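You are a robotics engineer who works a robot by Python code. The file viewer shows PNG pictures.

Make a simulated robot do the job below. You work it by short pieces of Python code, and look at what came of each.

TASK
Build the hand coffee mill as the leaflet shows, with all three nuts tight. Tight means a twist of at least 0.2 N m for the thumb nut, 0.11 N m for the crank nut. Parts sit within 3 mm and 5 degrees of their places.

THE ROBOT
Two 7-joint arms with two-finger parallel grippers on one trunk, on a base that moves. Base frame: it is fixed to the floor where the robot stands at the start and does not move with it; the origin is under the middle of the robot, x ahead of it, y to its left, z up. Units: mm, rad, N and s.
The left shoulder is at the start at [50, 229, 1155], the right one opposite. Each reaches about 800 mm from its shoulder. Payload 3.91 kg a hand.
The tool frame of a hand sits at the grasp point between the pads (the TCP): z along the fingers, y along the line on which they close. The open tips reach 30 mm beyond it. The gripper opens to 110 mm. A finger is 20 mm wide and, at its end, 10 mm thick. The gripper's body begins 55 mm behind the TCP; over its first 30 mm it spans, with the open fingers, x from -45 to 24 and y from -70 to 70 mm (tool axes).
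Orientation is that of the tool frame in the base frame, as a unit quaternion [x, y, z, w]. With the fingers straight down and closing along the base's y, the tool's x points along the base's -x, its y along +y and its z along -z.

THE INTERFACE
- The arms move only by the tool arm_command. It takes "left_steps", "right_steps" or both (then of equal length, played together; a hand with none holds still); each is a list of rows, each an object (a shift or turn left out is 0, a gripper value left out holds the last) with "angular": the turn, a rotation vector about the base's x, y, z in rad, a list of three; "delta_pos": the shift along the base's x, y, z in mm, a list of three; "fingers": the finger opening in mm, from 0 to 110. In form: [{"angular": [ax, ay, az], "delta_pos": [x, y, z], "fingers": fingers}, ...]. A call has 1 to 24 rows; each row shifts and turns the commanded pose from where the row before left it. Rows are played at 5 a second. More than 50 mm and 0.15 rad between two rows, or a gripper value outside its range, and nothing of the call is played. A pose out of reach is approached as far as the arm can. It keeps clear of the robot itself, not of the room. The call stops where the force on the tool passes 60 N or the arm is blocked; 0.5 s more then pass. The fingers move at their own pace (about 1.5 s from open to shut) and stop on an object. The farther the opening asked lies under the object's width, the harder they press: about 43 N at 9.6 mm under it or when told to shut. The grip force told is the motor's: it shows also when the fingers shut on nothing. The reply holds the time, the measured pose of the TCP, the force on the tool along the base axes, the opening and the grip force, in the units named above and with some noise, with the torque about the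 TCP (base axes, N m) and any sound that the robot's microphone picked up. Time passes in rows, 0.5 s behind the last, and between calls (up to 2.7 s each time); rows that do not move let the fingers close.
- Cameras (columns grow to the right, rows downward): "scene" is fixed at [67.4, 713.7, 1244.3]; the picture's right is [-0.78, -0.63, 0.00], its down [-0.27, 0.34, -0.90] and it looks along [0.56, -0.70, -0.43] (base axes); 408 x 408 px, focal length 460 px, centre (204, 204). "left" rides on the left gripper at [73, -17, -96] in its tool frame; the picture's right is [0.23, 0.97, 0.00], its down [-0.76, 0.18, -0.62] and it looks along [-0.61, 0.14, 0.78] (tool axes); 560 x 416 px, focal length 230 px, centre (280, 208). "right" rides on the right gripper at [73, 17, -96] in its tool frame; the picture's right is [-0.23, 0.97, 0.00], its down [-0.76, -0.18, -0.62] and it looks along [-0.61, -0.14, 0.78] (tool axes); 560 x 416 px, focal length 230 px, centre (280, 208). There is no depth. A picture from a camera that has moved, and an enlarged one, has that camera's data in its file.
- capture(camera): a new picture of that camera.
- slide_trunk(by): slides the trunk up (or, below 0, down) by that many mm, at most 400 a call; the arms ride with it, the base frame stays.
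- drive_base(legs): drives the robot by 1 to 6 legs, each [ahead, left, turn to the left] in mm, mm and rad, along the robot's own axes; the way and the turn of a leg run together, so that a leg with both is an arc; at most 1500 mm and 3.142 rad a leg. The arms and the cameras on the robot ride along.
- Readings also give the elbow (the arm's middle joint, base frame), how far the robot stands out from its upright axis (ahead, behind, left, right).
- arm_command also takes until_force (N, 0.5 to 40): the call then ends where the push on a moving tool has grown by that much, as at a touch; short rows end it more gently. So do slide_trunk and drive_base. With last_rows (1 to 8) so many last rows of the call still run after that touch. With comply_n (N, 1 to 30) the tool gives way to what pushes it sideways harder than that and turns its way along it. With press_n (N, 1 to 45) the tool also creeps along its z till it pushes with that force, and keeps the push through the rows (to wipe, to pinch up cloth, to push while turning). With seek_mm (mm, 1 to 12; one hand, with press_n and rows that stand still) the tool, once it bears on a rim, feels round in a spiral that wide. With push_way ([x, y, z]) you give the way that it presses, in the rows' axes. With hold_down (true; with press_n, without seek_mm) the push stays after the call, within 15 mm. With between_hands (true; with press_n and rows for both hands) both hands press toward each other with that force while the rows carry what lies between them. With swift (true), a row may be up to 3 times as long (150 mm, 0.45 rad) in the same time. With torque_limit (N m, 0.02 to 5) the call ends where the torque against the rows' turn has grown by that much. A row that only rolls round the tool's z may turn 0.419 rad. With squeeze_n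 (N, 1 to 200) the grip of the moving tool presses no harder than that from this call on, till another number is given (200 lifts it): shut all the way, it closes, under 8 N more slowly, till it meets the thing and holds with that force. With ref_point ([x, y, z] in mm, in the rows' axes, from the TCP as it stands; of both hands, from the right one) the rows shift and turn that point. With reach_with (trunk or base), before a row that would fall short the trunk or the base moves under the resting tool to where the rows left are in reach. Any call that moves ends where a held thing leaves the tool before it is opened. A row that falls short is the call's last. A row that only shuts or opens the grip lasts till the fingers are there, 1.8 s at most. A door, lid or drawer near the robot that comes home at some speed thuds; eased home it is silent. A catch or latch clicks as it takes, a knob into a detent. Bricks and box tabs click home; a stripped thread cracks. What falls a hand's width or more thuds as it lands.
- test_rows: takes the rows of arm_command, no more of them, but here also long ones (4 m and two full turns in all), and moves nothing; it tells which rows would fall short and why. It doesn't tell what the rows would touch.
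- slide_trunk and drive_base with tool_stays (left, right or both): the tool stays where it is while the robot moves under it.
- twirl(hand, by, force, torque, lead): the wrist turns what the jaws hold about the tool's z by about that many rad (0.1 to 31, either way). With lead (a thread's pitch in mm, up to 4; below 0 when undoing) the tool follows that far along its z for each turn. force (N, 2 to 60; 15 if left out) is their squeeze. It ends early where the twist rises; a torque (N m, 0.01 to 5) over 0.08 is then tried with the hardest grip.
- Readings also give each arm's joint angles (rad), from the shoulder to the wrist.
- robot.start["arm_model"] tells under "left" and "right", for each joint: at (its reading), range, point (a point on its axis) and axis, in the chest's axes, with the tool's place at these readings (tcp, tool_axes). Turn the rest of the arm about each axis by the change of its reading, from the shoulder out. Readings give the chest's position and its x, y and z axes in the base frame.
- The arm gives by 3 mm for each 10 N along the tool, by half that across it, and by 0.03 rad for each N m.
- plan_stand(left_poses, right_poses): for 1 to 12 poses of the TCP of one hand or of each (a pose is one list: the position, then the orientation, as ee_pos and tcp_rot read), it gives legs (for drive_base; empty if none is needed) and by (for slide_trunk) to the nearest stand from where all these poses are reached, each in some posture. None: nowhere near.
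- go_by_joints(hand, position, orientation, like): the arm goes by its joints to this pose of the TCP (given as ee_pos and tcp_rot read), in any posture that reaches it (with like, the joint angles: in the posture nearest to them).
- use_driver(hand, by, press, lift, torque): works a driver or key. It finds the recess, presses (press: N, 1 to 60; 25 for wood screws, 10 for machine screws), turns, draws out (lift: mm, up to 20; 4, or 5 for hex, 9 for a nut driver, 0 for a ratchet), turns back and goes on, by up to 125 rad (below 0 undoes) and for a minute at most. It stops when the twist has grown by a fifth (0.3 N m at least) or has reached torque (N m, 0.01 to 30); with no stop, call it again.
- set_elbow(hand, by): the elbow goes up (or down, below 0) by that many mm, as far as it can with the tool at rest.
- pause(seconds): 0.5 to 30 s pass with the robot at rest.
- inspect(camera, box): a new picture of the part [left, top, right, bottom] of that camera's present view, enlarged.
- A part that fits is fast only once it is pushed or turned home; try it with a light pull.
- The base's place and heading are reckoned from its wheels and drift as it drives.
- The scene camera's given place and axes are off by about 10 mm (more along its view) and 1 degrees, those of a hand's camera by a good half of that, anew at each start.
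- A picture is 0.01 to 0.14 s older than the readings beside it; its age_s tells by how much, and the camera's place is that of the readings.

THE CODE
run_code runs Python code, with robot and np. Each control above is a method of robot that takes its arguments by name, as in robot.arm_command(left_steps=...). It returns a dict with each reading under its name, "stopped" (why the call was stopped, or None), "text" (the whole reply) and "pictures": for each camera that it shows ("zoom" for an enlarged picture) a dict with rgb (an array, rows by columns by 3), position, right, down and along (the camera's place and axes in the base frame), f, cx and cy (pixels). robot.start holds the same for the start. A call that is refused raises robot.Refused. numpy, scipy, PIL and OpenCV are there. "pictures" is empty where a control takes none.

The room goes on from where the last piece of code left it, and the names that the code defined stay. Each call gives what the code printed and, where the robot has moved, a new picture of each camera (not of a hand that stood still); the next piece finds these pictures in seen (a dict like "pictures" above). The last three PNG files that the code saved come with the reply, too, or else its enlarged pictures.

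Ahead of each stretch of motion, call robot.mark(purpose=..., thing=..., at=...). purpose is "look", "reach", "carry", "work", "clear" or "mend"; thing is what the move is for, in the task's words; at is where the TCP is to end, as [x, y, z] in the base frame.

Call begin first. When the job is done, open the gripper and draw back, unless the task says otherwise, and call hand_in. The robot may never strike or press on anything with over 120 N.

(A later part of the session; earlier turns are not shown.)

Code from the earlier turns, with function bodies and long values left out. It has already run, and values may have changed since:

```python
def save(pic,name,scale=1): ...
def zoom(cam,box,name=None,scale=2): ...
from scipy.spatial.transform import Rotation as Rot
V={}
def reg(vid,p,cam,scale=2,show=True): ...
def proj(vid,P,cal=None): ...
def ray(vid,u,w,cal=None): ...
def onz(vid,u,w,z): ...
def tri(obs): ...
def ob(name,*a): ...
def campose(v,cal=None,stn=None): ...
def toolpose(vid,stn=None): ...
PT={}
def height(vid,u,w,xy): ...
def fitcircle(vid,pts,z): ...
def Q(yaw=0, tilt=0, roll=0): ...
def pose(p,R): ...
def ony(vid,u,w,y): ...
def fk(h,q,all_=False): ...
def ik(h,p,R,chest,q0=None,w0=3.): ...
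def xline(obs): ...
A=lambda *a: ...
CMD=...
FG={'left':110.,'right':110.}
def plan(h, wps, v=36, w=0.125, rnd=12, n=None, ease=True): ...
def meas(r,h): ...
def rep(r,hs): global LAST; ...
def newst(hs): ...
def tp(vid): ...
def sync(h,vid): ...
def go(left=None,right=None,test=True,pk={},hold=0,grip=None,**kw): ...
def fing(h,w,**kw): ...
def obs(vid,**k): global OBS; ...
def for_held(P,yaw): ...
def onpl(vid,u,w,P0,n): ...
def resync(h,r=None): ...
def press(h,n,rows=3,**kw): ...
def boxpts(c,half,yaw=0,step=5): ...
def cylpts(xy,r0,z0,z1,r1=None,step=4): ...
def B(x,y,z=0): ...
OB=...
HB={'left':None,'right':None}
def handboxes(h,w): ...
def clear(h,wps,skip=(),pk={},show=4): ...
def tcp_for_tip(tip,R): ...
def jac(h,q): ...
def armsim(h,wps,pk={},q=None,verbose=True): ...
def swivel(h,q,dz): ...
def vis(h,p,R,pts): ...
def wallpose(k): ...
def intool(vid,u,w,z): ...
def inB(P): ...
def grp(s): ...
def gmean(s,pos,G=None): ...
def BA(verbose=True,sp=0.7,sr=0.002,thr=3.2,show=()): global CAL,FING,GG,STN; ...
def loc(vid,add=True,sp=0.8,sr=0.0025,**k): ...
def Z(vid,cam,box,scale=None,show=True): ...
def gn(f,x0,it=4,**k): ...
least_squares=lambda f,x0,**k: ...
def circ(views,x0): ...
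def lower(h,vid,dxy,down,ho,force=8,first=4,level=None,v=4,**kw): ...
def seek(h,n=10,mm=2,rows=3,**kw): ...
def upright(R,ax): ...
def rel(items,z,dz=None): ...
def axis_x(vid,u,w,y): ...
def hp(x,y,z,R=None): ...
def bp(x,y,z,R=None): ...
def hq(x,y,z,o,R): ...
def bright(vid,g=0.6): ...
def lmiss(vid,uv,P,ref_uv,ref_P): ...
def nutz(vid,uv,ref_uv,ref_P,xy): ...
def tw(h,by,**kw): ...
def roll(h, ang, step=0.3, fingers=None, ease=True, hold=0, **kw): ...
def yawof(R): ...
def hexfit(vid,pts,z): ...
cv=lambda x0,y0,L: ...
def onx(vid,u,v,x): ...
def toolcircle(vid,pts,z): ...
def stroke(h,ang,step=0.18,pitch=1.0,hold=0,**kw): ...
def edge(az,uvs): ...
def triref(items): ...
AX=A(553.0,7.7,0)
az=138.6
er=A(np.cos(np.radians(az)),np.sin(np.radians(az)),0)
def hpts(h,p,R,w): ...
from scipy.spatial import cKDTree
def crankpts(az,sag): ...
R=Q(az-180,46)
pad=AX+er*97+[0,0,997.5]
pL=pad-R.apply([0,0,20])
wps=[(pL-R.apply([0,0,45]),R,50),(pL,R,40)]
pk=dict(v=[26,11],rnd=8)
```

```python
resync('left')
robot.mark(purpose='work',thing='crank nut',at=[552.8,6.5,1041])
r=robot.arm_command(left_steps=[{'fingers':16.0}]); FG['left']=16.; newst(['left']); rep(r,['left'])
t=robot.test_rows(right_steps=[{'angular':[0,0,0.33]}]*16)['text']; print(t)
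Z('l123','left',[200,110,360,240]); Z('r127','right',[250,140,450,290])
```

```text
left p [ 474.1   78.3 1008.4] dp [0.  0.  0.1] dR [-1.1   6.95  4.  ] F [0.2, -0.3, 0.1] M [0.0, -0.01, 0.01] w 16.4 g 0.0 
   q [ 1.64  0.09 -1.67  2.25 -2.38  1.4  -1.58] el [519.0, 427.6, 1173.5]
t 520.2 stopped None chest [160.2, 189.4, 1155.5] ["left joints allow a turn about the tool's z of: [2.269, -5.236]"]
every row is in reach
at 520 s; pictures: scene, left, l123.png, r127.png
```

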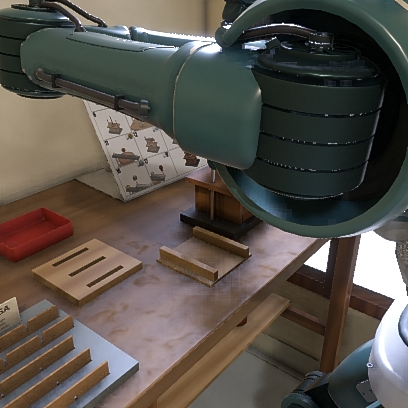

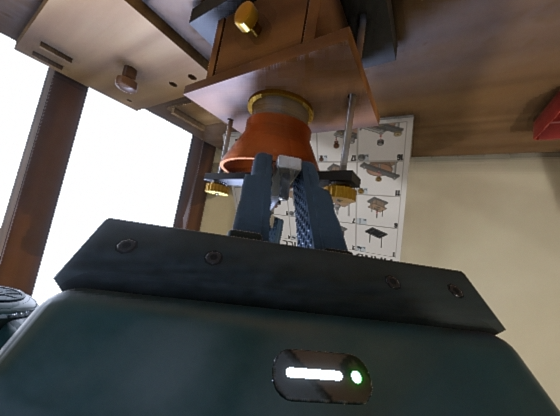

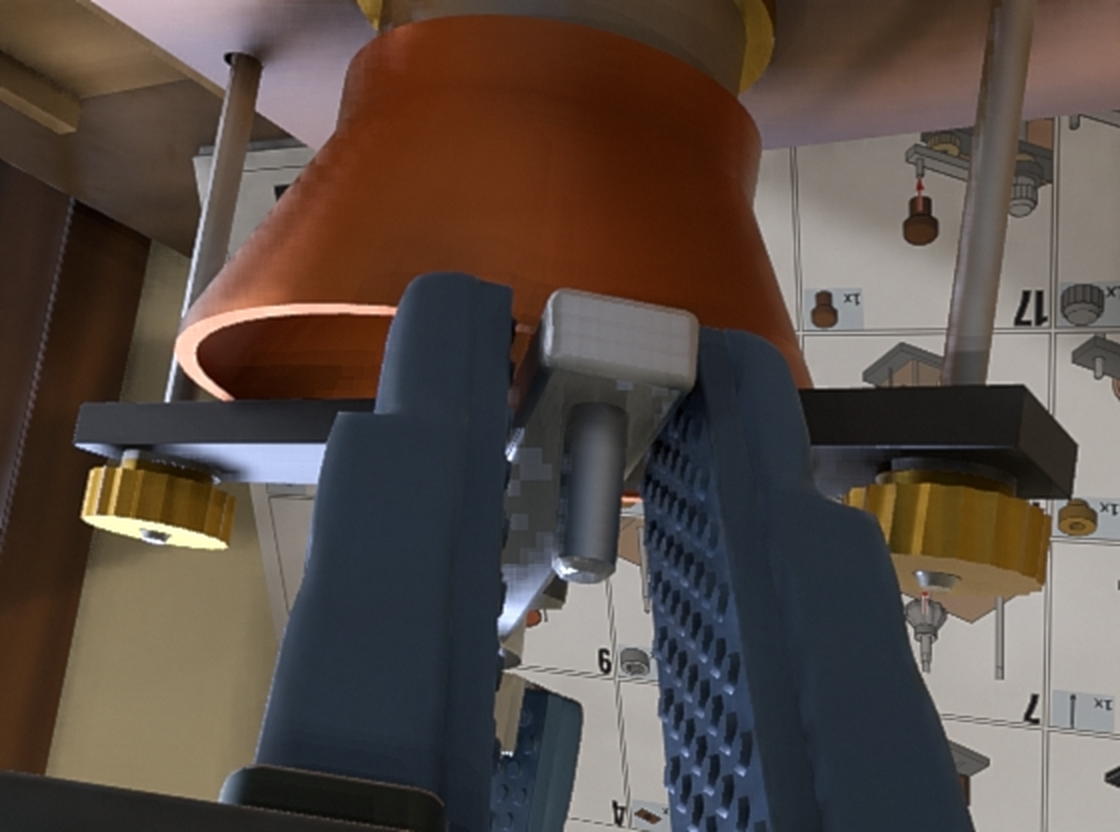

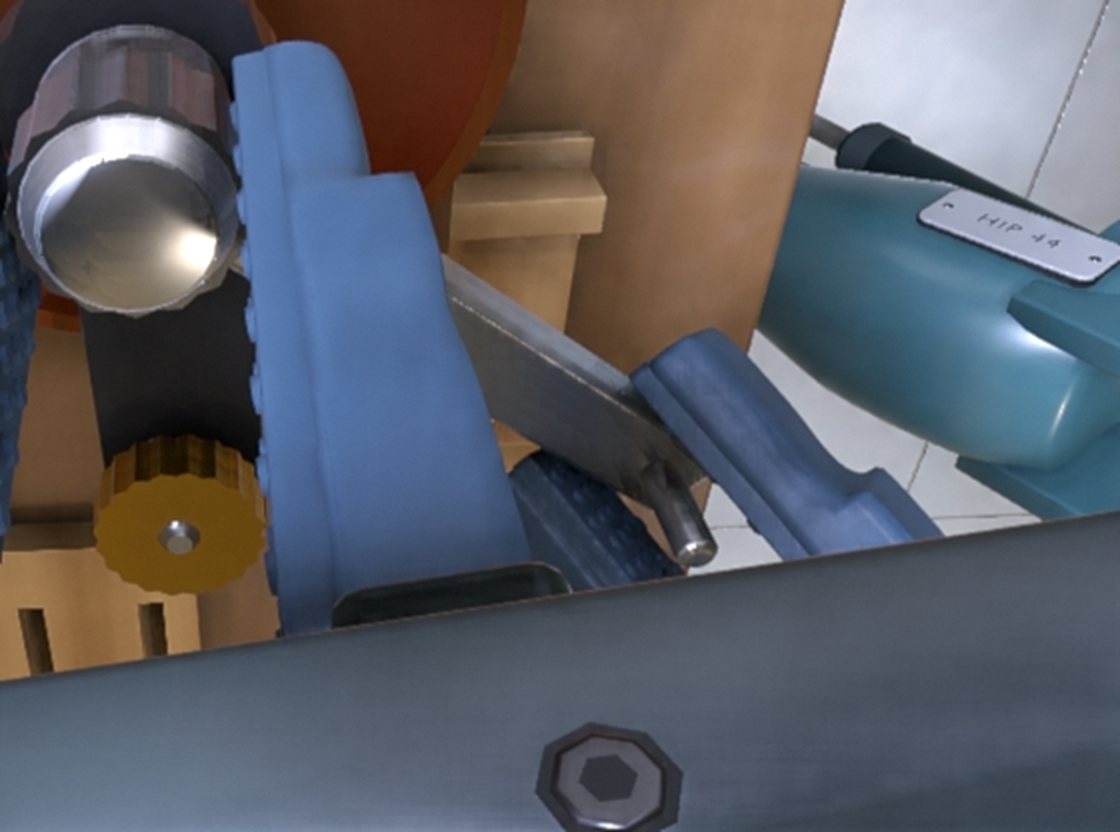

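```python
def regrip(h,ang,shift=(0,0,0),wopen=33,sq=20,step=0.38):
    n=int(np.ceil((abs(ang)-0.14-0.2)/step))
    rows=[{'fingers':float(wopen)},{'angular':[0,0,float(np.sign(ang)*0.14)],'delta_pos':[float(s) for s in shift]}]
    rows+=[{'angular':[0,0,float((ang-np.sign(ang)*0.34)/n)]}]*n+[{'angular':[0,0,float(np.sign(ang)*0.2)]},{'delta_pos':[0,0,0]},{'fingers':8.0}]
    r=robot.arm_command(**{h+'_steps':rows},squeeze_n=sq); newst([h]); FG[h]=8.
    CMD[h]=[CMD[h][0]+np.array(shift,float),Rot.from_euler('z',ang)*CMD[h][1]]; rep(r,[h]); print('yaw',yawof(meas(r,h)[1])); return r
L=cKDTree(hpts('left',CMD['left'][0],CMD['left'][1],16))
print(sorted([(round(L.query(hpts('right',A(552.8,6.5,1041),Q(y,0),34))[0].min()),y) for y in range(60,-281,-10)])[:3])
r=regrip('right',5.3,shift=(0.2,-0.65,0))
if not r['stopped'] and 22<r['right_grip_width']<26:
    r=roll('right',-5.4,step=0.27,torque_limit=0.1)
    print(r['left_contact_force'],r['text'][:300])
Z('l124','left',[200,110,360,240]); Z('r128','right',[230,120,450,290])
```

```text
[(28, -20), (29, -30), (29, -10)]
right p [ 551.8    5.4 1043.5] dp [-1.1  -0.85  1.07] dR [ 4.08  5.94 -4.1 ] F [-0.7, 0.0, 0.0] M [-0.01, -0.02, -0.01] w 23.4 g 21.0 
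   q [ 1.54  0.84 -1.28  2.03 -1.45  1.82 -2.7 ] el [429.3, -256.8, 1157.3]
t 525.5 stopped None chest [160.1, 189.3, 1155.7] ["right joints allow a turn about the tool's z of: [5.76, -0.175]"]
yaw 43.43288328862127
right p [ 552.     4.9 1042.3] dp [-0.9  -1.35 -0.13] dR [-2.72 -2.93 -6.67] F [0.2, -1.0, 0.7] M [-0.01, -0.06, 0.04] w 22.7 g 16.9 
   q [ 1.81  0.86 -1.59  2.03 -1.36  1.65  2.68] el [419.0, -262.3, 1203.6]
t 530.1 stopped None chest [160.2, 189.5, 1153.0] ["right joints allow a turn about the tool's z of: [0.349, -5.585]"]
yaw 93.88823229049521
[0.5, 0.9, 0.0] t: 530.1
left_ee_pos: [473.9, 78.6, 1008.2]
left_tcp_rot: [0.323, 0.863, -0.139, 0.363]
left_contact_force: [0.5, 0.9, 0.0]
left_moment: [0.04, 0.0, -0.03]
left_grip_width: 16.4
left_grasp_force: 0.4
left_joint angles: [1.644, 0.096, -1.658, 2.257, -2.37, 1.398, -1.581]
left_elbow: [518.8, 429.2, 11
at 530 s; pictures: scene, right, l124.png, r128.png
```

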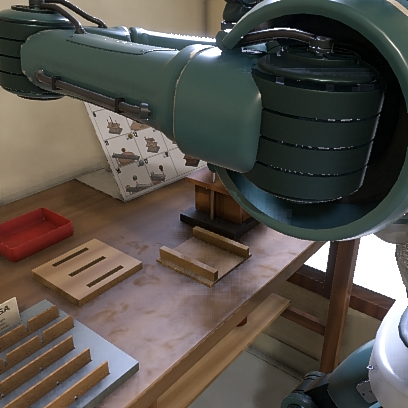

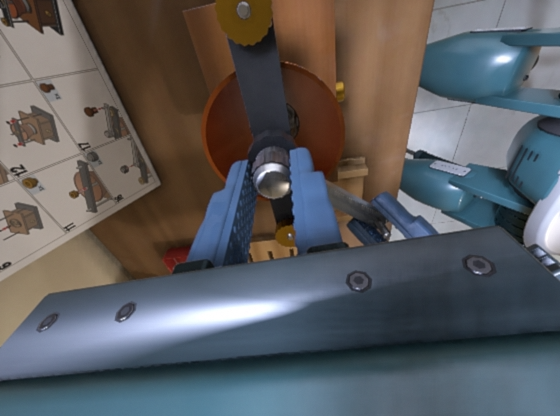

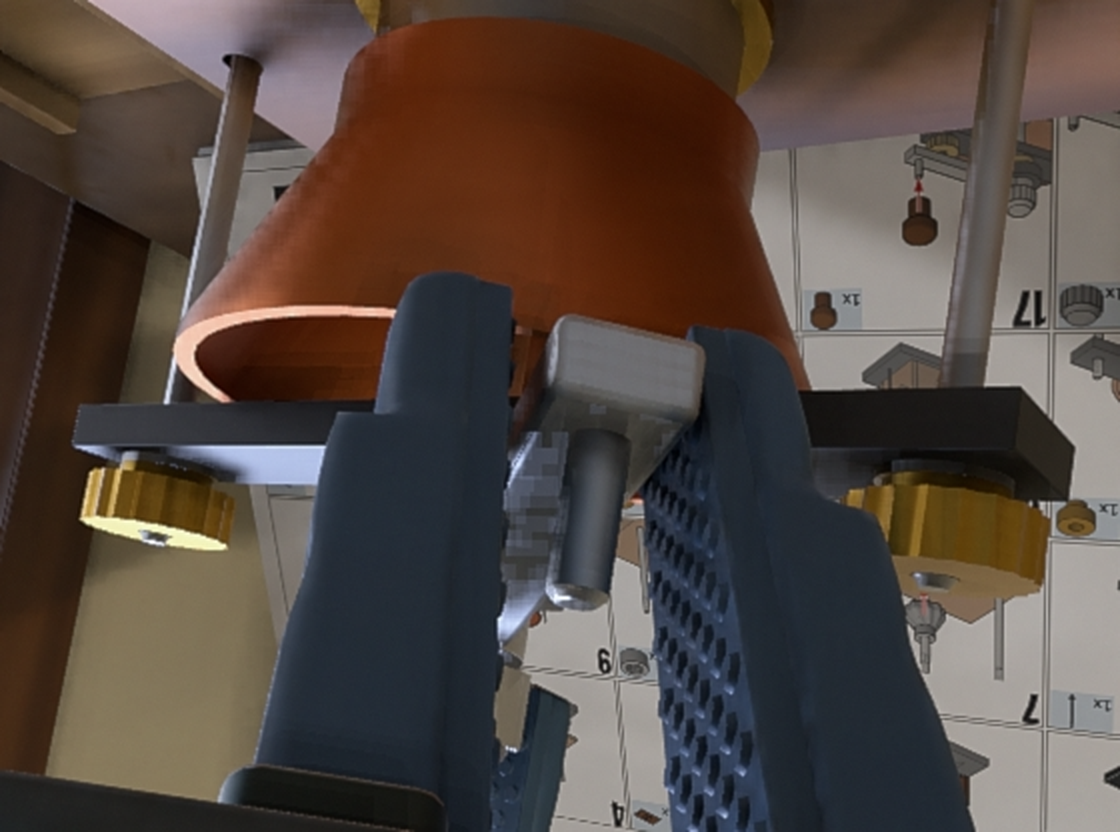

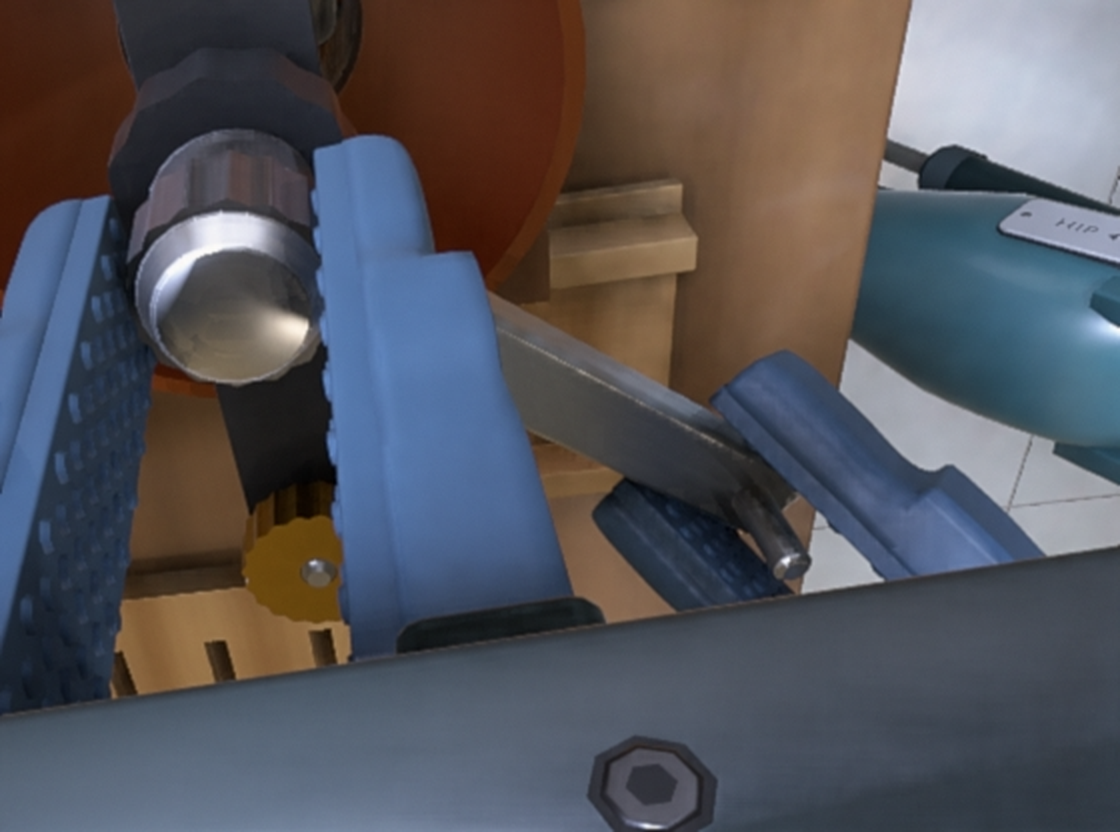

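```python
r=regrip('right',5.4)
if not r['stopped'] and 22<r['right_grip_width']<26:
    r=roll('right',-5.4,step=0.27,torque_limit=0.1)
    print(r['left_contact_force'])
Z('l125','left',[200,110,360,240]); Z('r129','right',[230,120,450,290])
```

```text
right p [ 552.1    5.3 1042.7] dp [-0.8  -0.95  0.27] dR [ 0.37  4.46 -4.1 ] F [-0.2, -0.1, -0.6] M [0.0, -0.03, 0.05] w 23.1 g 21.2 
   q [ 1.59  0.85 -1.32  2.03 -1.44  1.8  -2.7 ] el [428.6, -259.4, 1161.6]
t 535.4 stopped None chest [159.8, 190.1, 1154.8] ["right joints allow a turn about the tool's z of: [5.76, -0.175]"]
yaw 43.43286555989427
right p [ 552.1    6.2 1044. ] dp [-0.8  -0.05  1.57] dR [-1.36 -1.47 -2.38] F [-0.2, 1.3, -0.4] M [0.08, -0.04, 0.0] w 22.5 g 18.7 
   q [ 1.82  0.86 -1.6   2.04 -1.35  1.65  2.68] el [419.9, -263.0, 1205.7]
t 539.9 stopped None chest [161.2, 188.7, 1152.7] ["right joints allow a turn about the tool's z of: [0.349, -5.585]"]
yaw 94.13414926344939
[0.0, -0.5, 0.3]
at 540 s; pictures: scene, l125.png, r129.png
```

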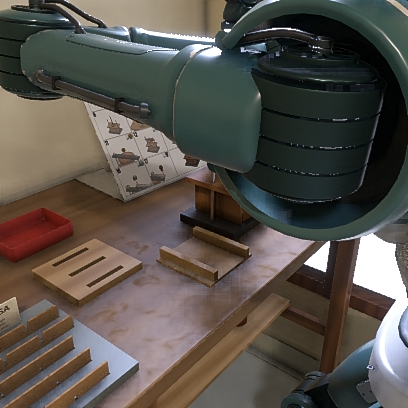

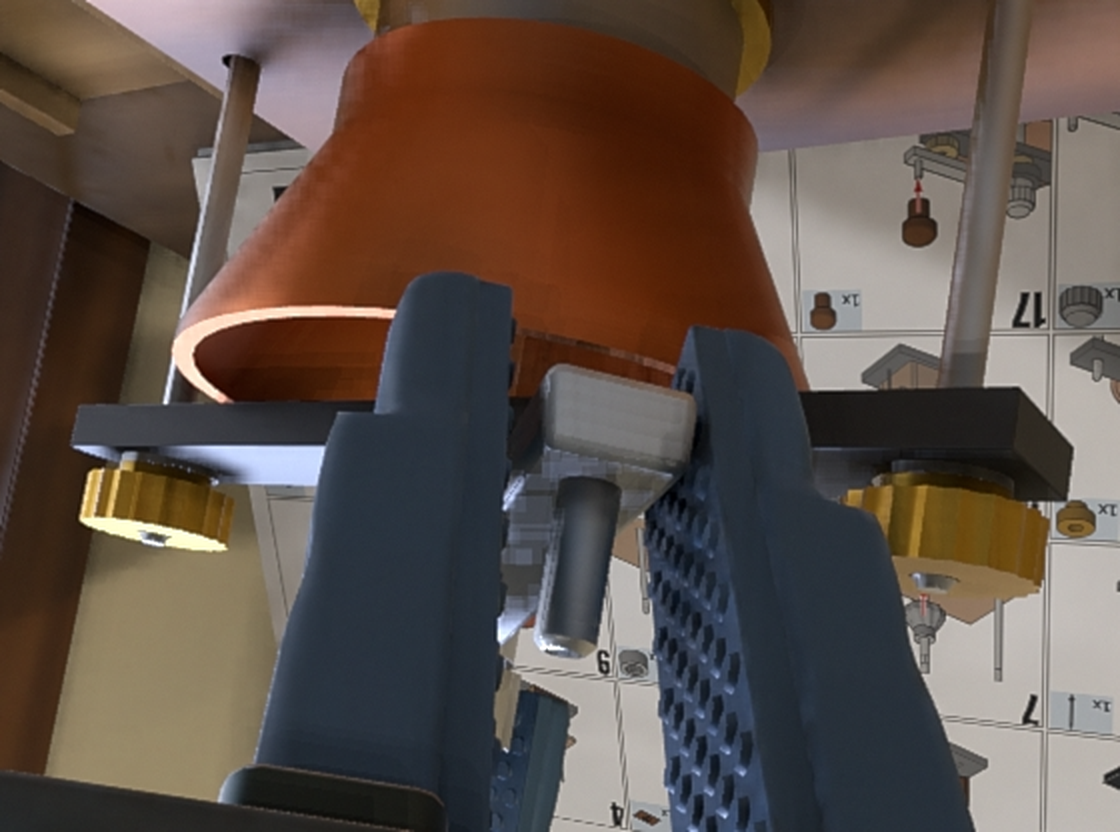

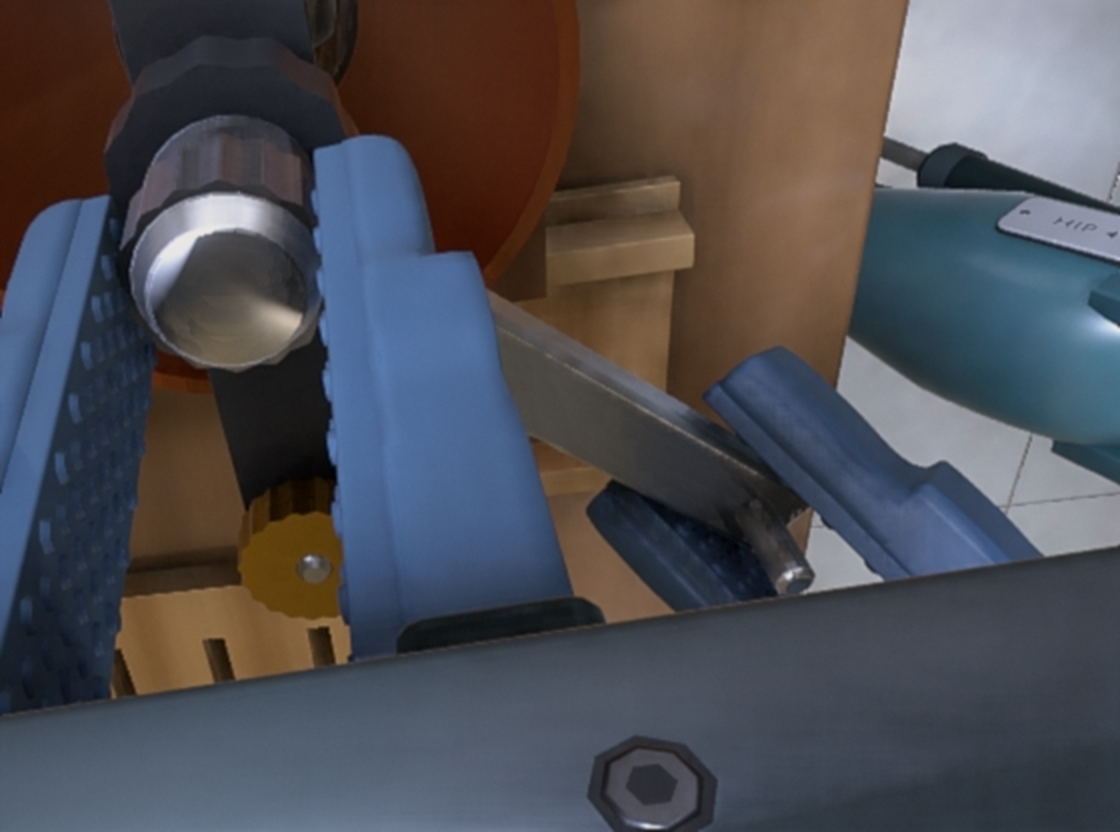

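```python
r=regrip('right',5.4,shift=(0,0,-2.0))
if not r['stopped'] and 22<r['right_grip_width']<26:
    r=roll('right',-5.4,step=0.24,torque_limit=0.1)
    print(r['left_contact_force'])
Z('l126','left',[200,110,360,240]); Z('r130','right',[230,120,450,290])
```

```text
right p [ 552.8    4.8 1041.6] dp [-0.1  -1.45  1.17] dR [ 2.97  3.35 -1.5 ] F [0.5, 1.1, -0.5] M [-0.02, -0.03, 0.01] w 23.4 g 20.7 
   q [ 1.61  0.85 -1.35  2.03 -1.44  1.78 -2.71] el [425.4, -258.8, 1166.0]
t 545.3 stopped None chest [159.0, 189.9, 1155.1] ["right joints allow a turn about the tool's z of: [5.76, -0.175]"]
yaw 43.58157491961849
right p [ 552.1    5.5 1041.2] dp [-0.8  -0.75  0.77] dR [ 0.21 -5.65  0.45] F [0.7, 2.4, -0.6] M [0.03, -0.08, 0.03] w 23.4 g 20.9 
   q [ 1.82  0.87 -1.6   2.04 -1.36  1.64  2.67] el [419.9, -263.1, 1205.8]
t 550.5 stopped None chest [159.4, 190.2, 1152.8] ["right joints allow a turn about the tool's z of: [0.349, -5.585]"]
yaw 94.29614881078777
[0.3, 0.7, -0.7]
at 550 s; pictures: scene, l126.png, r130.png
```

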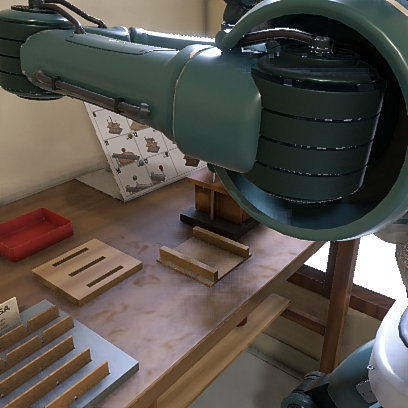

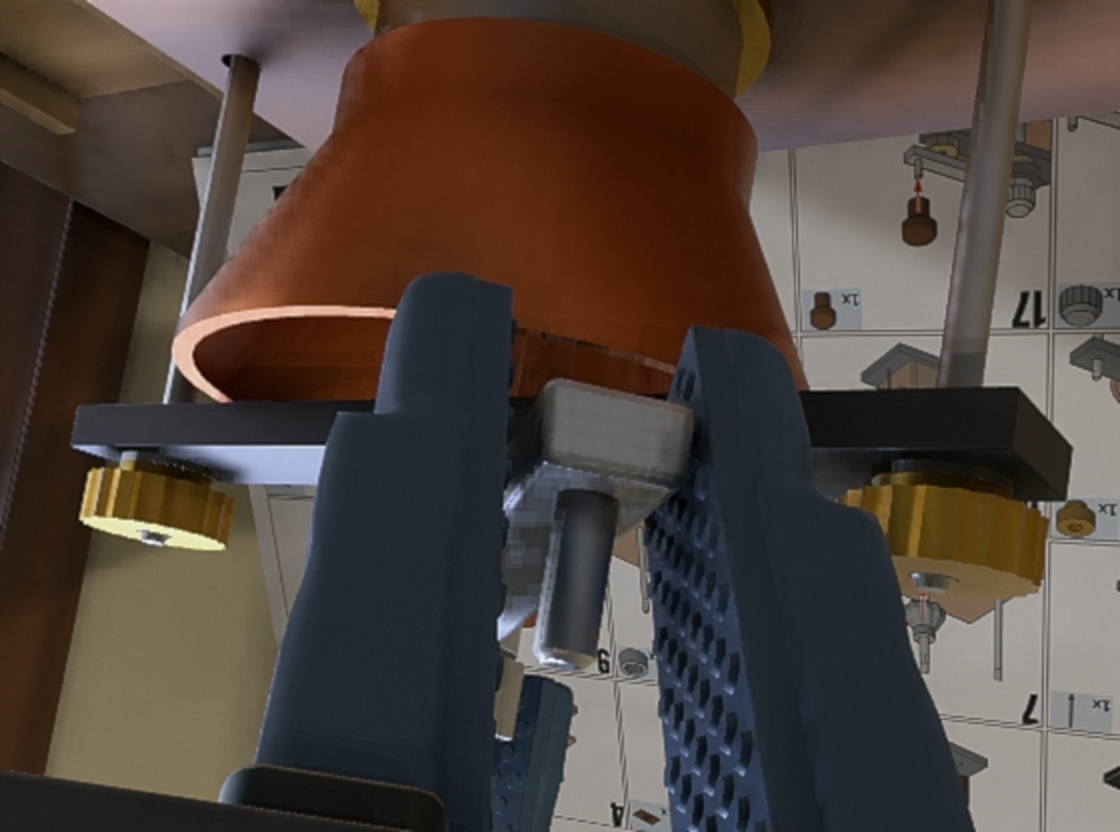

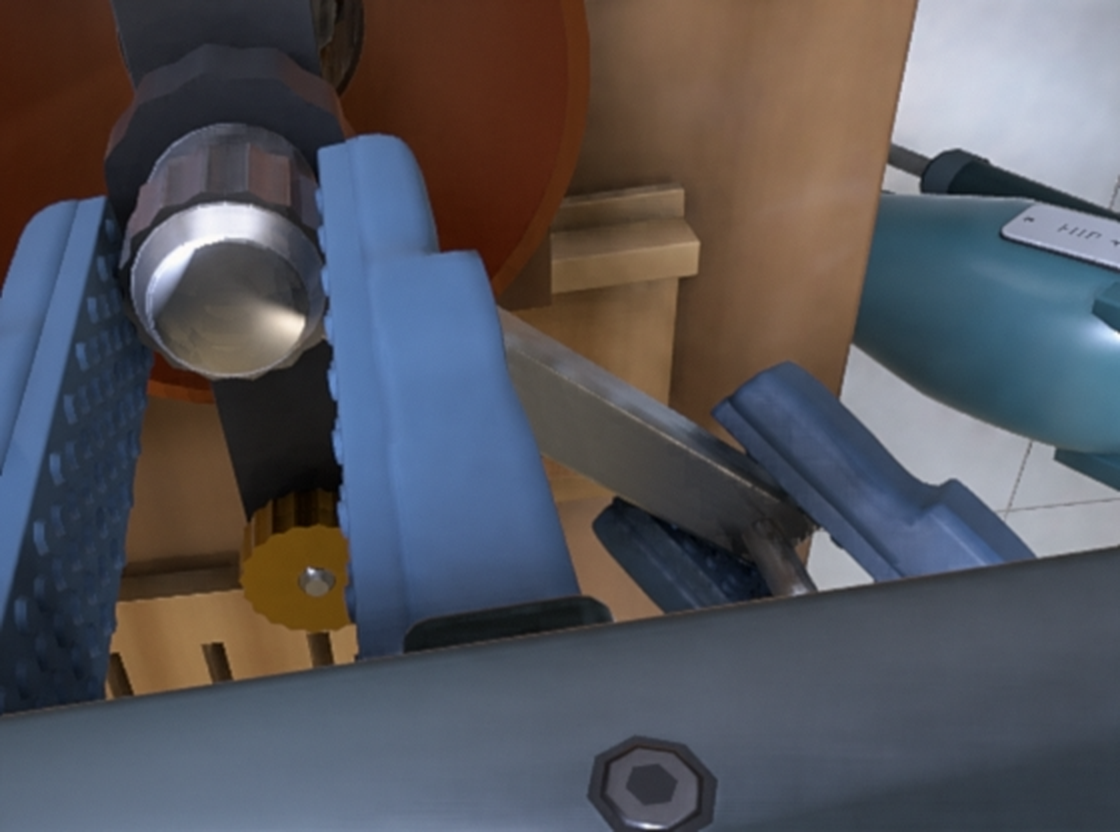

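```python
r=regrip('right',5.4,shift=(0,0,-0.3))
if not r['stopped'] and 22<r['right_grip_width']<26:
    r=roll('right',-5.4,step=0.24,torque_limit=0.1)
    print(r['left_contact_force'])
Z('l127','left',[200,110,360,240]); Z('r131','right',[230,120,450,290])
```

```text
right p [ 552.2    7.2 1041.6] dp [-0.7   0.95  1.47] dR [ 0.74 -1.86  2.21] F [-0.4, -0.2, -0.4] M [0.02, -0.01, 0.02] w 24.0 g 20.6 
   q [ 1.61  0.85 -1.36  2.04 -1.43  1.78 -2.71] el [426.6, -259.7, 1167.0]
t 555.7 stopped None chest [159.7, 190.7, 1151.9] ["right joints allow a turn about the tool's z of: [5.76, -0.175]"]
yaw 43.794340802350796
right p [ 552.8    6.4 1039.2] dp [-0.1   0.15 -0.93] dR [-1.57  4.18  1.81] F [0.1, 0.3, -1.2] M [-0.04, -0.03, 0.03] w 24.0 g 20.7 
   q [ 1.79  0.86 -1.59  2.04 -1.37  1.64  2.67] el [420.3, -260.1, 1203.8]
t 561.0 stopped None chest [160.1, 190.3, 1156.0] ["right joints allow a turn about the tool's z of: [0.349, -5.585]"]
yaw 94.37422626631812
[-0.3, 0.3, -0.9]
at 561 s; pictures: scene, l127.png, r131.png
```

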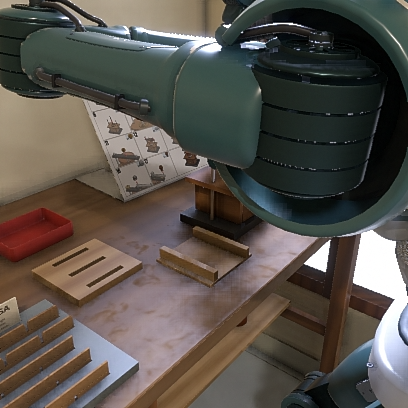

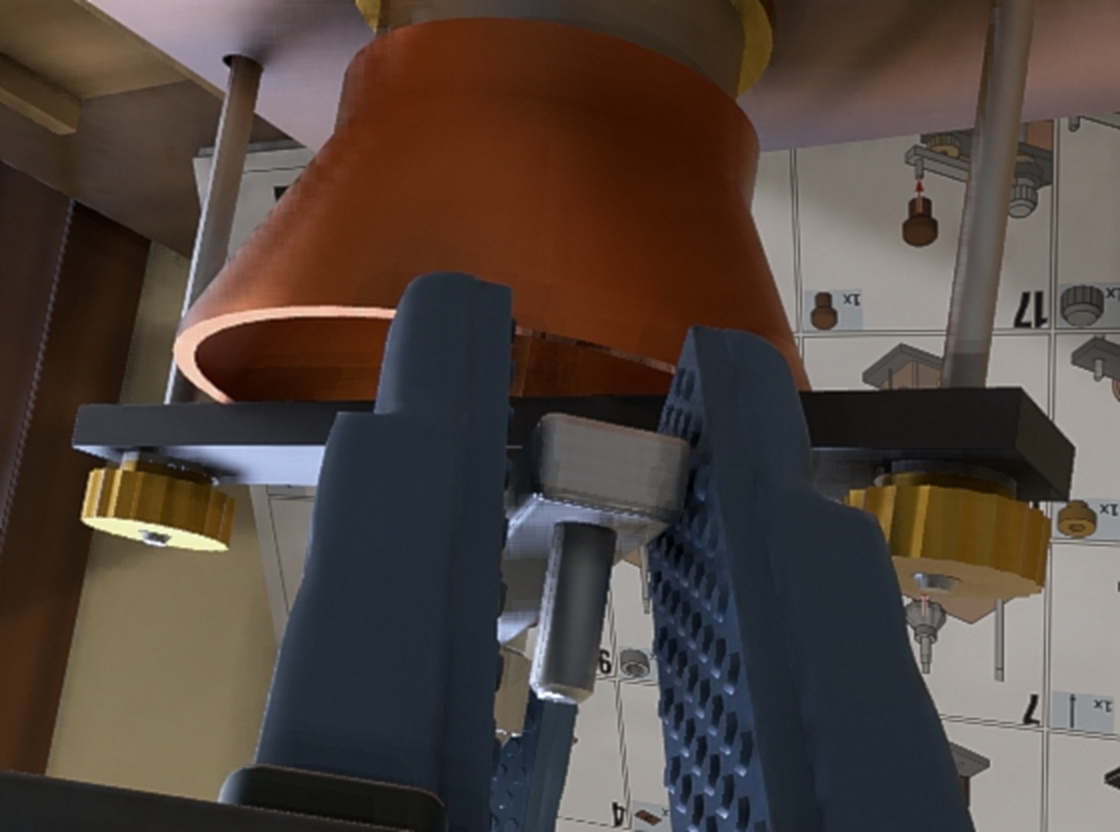

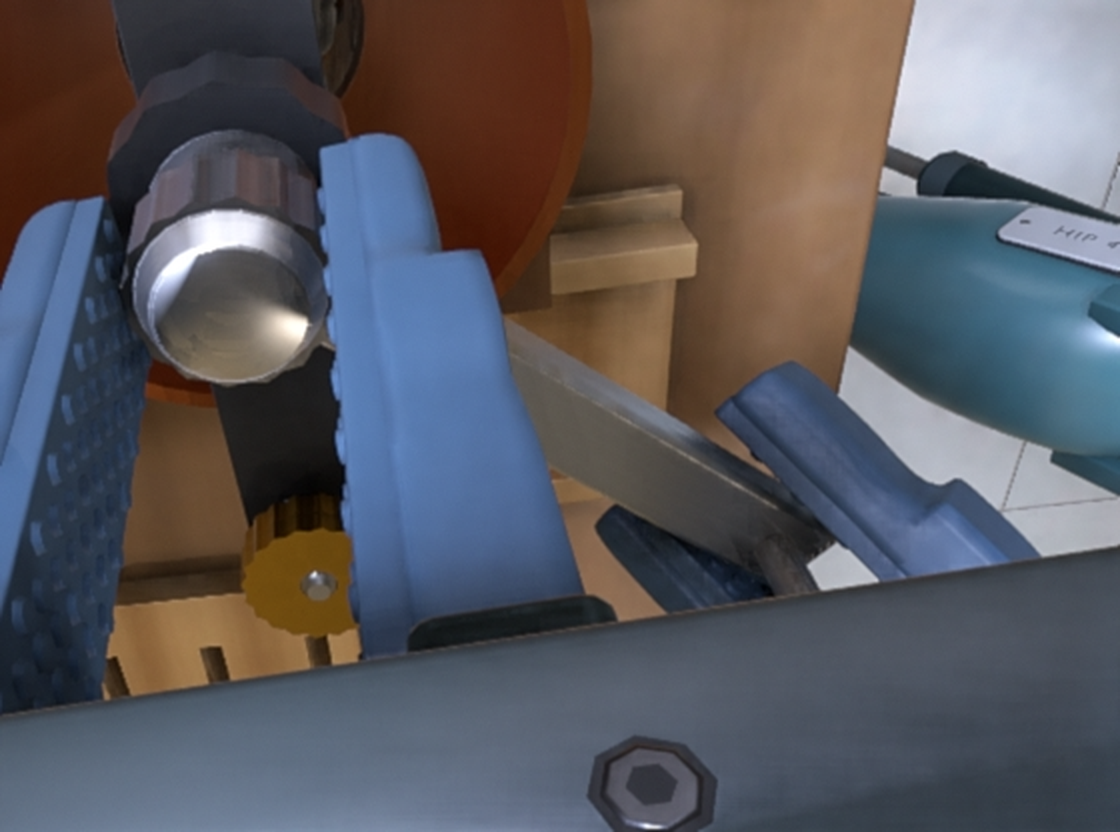

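```python
r=regrip('right',5.4,shift=(0,0,0.5),sq=22)
if not r['stopped'] and 22<r['right_grip_width']<26:
    r=roll('right',-2.75,step=0.12,torque_limit=0.1)
    print(r['left_contact_force'],r['left_moment'])
print(r['text'][-500:])
Z('l128','left',[200,110,360,240]); Z('r132','right',[170,100,450,310])
```

```text
right p [ 553.4    5.7 1042.3] dp [ 0.5  -0.55  1.67] dR [ 0.74 -1.86 -1.5 ] F [-0.2, 0.2, -0.7] M [-0.02, -0.02, 0.01] w 24.2 g 18.9 
   q [ 1.59  0.85 -1.33  2.03 -1.45  1.79 -2.7 ] el [429.5, -257.3, 1163.5]
t 566.0 stopped None chest [159.6, 189.3, 1154.9] ["right joints allow a turn about the tool's z of: [5.76, -0.175]"]
yaw 43.58156688717017
right p [ 552.6    5.9 1041.7] dp [-0.3  -0.35  1.07] dR [ 0.51 -4.44  3.96] F [-1.0, -1.0, -0.9] M [-0.01, 0.01, 0.02] w 24.2 g 19.1 
   q [ 1.68  0.86 -1.44  2.04 -1.41  1.73  0.04] el [424.5, -261.0, 1179.8]
t 571.1 stopped None chest [159.0, 190.1, 1154.2] ["right joints allow a turn about the tool's z of: [2.967, -2.967]"]
yaw -113.6685518892287
[0.5, 0.4, 0.1] [-0.02, 0.0, 0.0]
ight_moment: [-0.01, 0.01, 0.02]
right_grip_width: 24.2
right_grasp_force: 19.1
right_joint angles: [1.684, 0.862, -1.442, 2.039, -1.41, 1.726, 0.035]
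right_elbow: [424.5, -261.0, 1179.8]
right joints allow a turn about the tool's z of: [2.967, -2.967]
trunk travel left (down, up): [-375.0, 128.0]
robot x, y, heading: [159.0, 194.2, -0.003]
stands out: [462.0, 295.0, 303.0, 513.0]
chest position: [159.0, 190.1, 1154.2]
chest axes: [[1.0, -0.0015, 0.0], [0.0015, 1.0, -0.0001], [0.0, 0.0001, 1.0]]
at 571 s; pictures: scene, right, l128.png, r132.png
```

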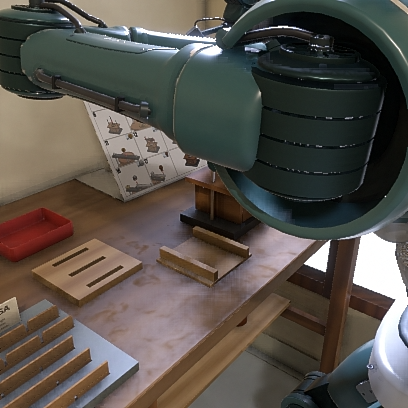

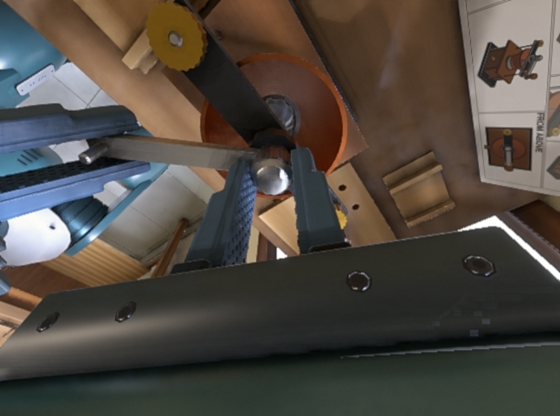

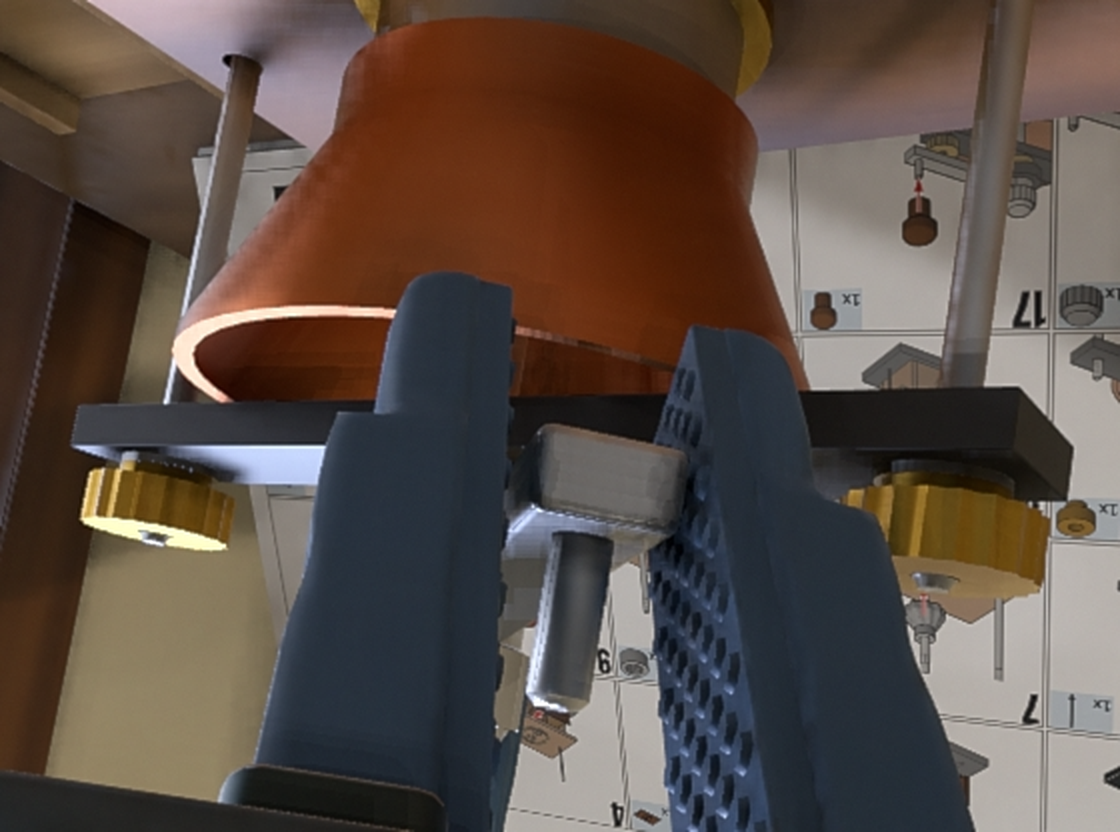

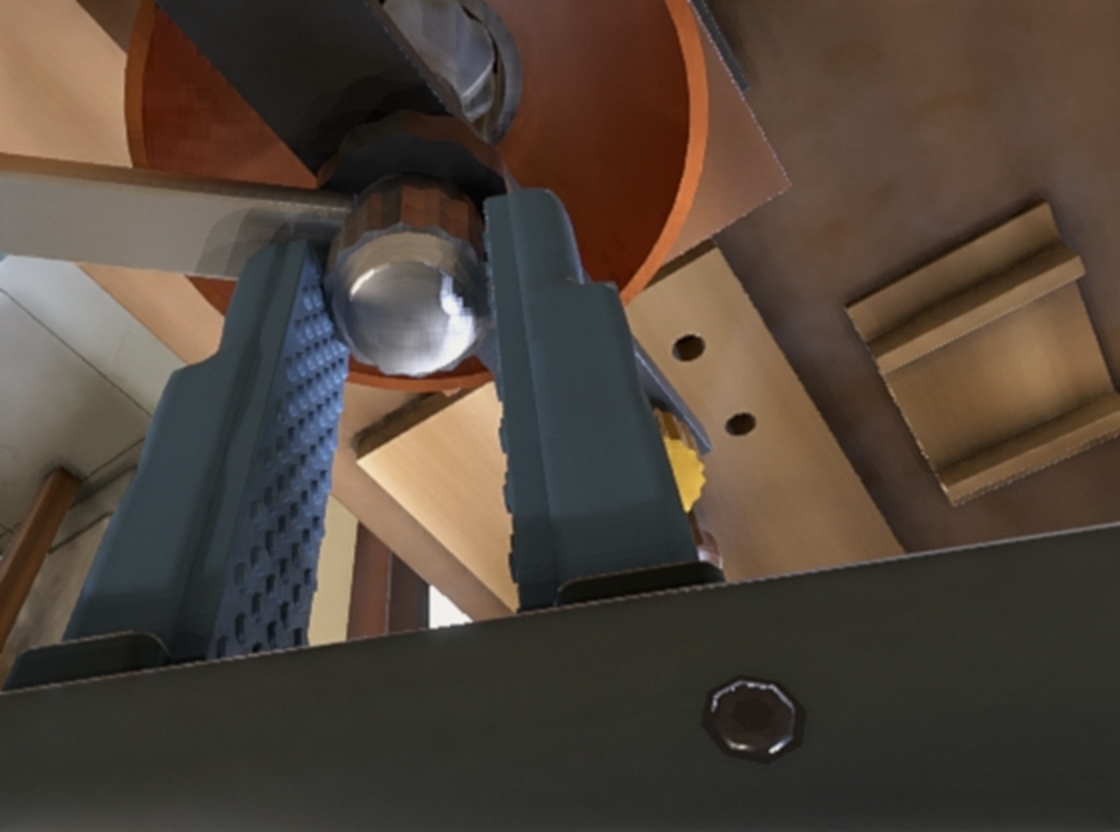

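```python
r=roll('right',-2.7,step=0.12,torque_limit=0.1)
print(r['left_contact_force'],r['left_moment'],r['stopped'])
Z('l129','left',[200,110,360,240]); Z('r133','right',[170,100,450,310])
```

```text
right p [ 553.     6.1 1041.7] dp [ 0.1  -0.15  1.07] dR [   1.65   -1.61 1827.23] F [-0.8, 0.6, -0.1] M [0.06, -0.03, -0.05] w 22.5 g 19.4 
   q [ 1.74  0.86 -1.51  2.03 -1.38  1.69  0.9 ] el [422.3, -262.2, 1191.9]
t 574.1 stopped stopped in row 10 (right hand): the torque grew by the amount asked; the commanded pose is now the measured one chest [159.8, 190.1, 1153.4] ["right joints allow a turn about the tool's z of: [2.094, -3.84]", 'stopped in row 10 (right hand): the torque grew by the amount asked; the commanded pose is now the measured one']
yaw -163.90189248855955
[0.0, -0.1, 0.6] [-0.01, -0.01, -0.03] stopped in row 10 (right hand): the torque grew by the amount asked; the commanded pose is now the measured one
at 574 s; pictures: scene, right, l129.png, r133.png
```

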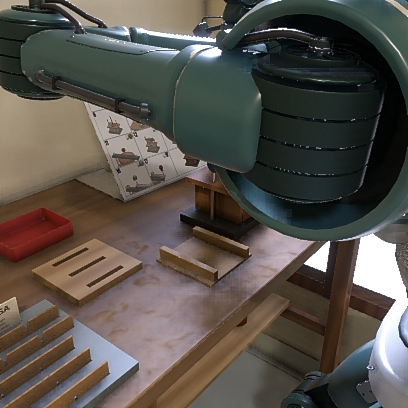

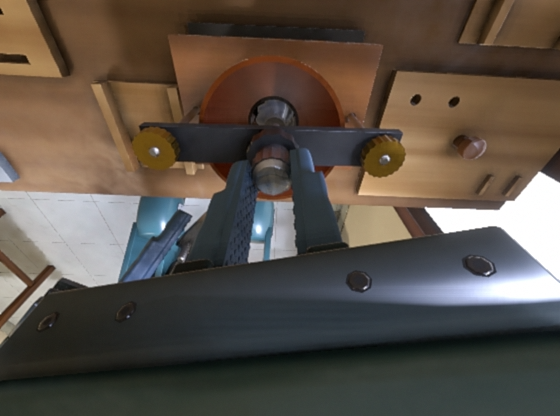

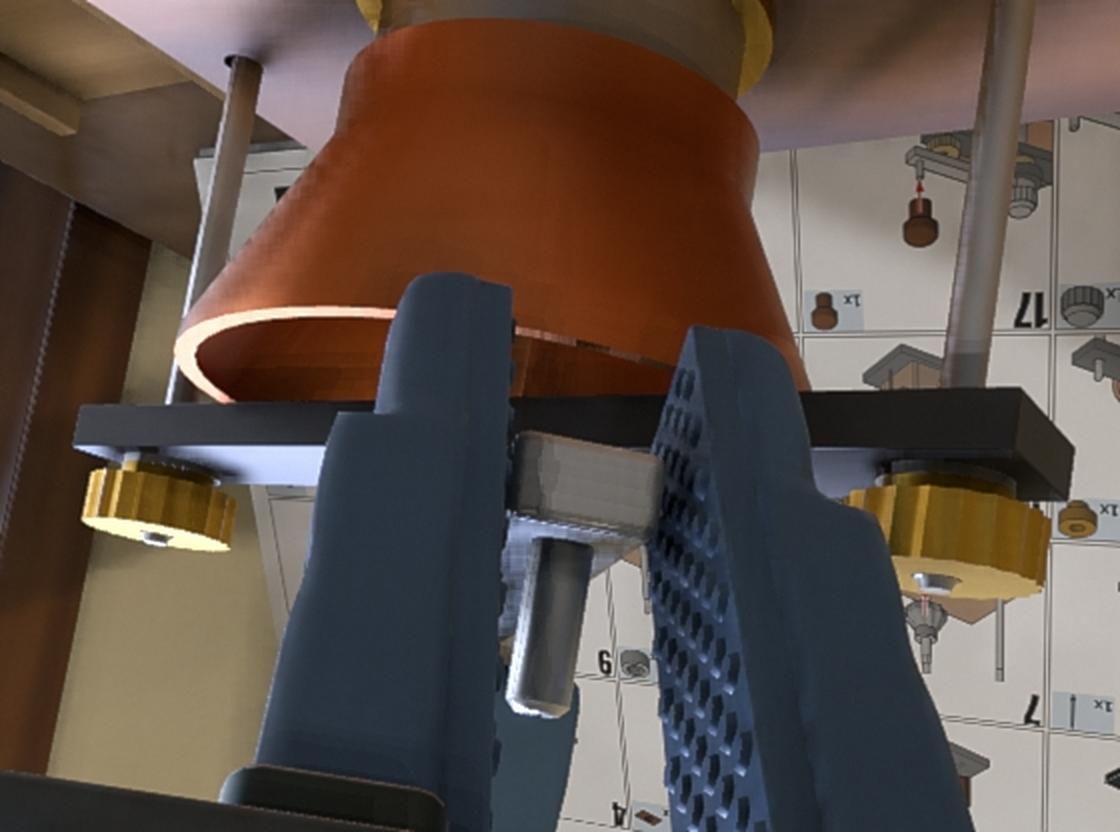

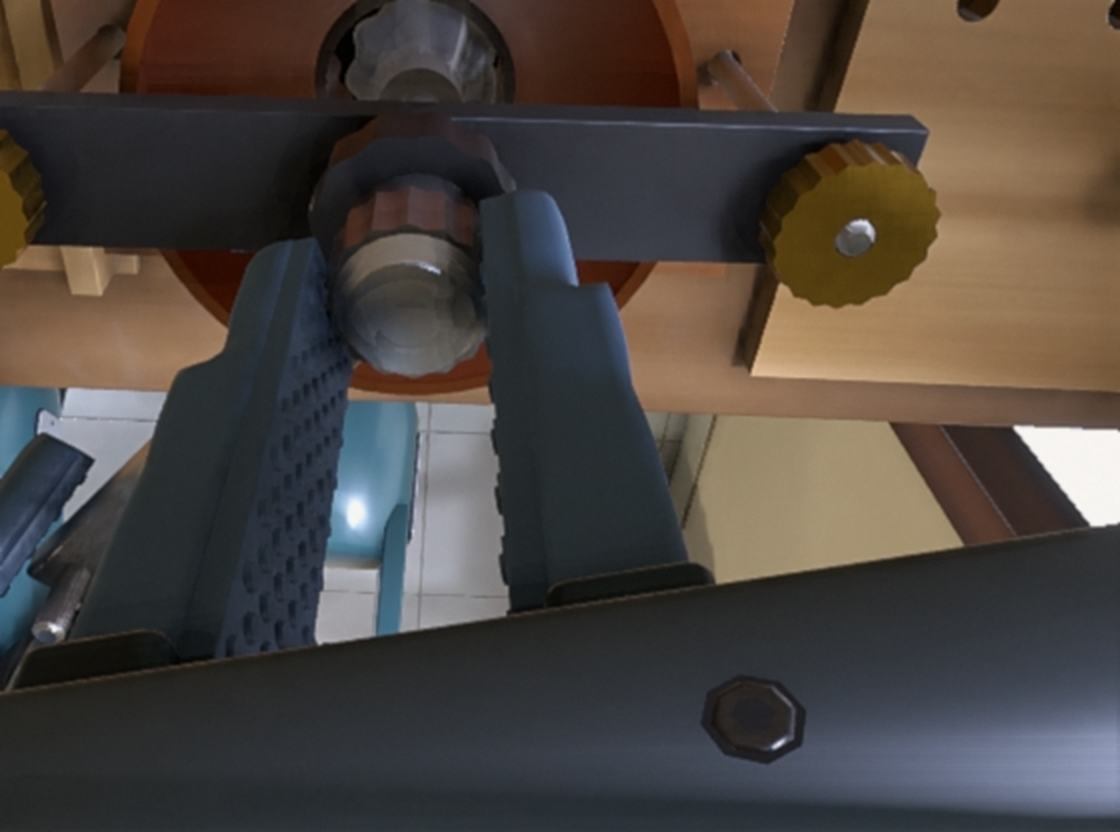

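```python
rows=[{'fingers':5.0}]
r=robot.arm_command(right_steps=rows,squeeze_n=38); newst(['right']); rep(r,['right'])
r=roll('right',-0.69,step=0.03,ease=False,torque_limit=0.2)
print(r['left_contact_force'],r['left_moment'],r['stopped'])
Z('l130','left',[200,110,360,240]); Z('r134','right',[220,120,330,210])
```

```text
right p [ 552.9    6.2 1041.7] dp [-0.   -0.05  1.07] dR [-1.98 -0.28  1.98] F [-1.4, 0.5, 1.3] M [-0.01, 0.0, 0.03] w 22.5 g 33.3 
   q [ 1.74  0.86 -1.51  2.03 -1.38  1.69  0.9 ] el [422.3, -262.2, 1191.9]
t 574.7 stopped None chest [159.7, 190.2, 1153.5] ["right joints allow a turn about the tool's z of: [2.094, -3.84]"]
right p [ 552.7    6.2 1041.7] dp [-0.2  -0.05  1.07] dR [2.61 2.18 6.4 ] F [0.9, 0.6, 0.2] M [0.03, 0.02, 0.04] w 22.5 g 33.4 
   q [ 1.75  0.87 -1.52  2.04 -1.38  1.68  1.58] el [417.8, -265.0, 1194.4]
t 580.0 stopped None chest [159.8, 190.3, 1153.4] ["right joints allow a turn about the tool's z of: [1.396, -4.538]"]
yaw 156.9310367898351
[0.4, -0.1, -0.2] [0.02, 0.01, 0.02] None
at 580 s; pictures: scene, right, l130.png, r134.png
```

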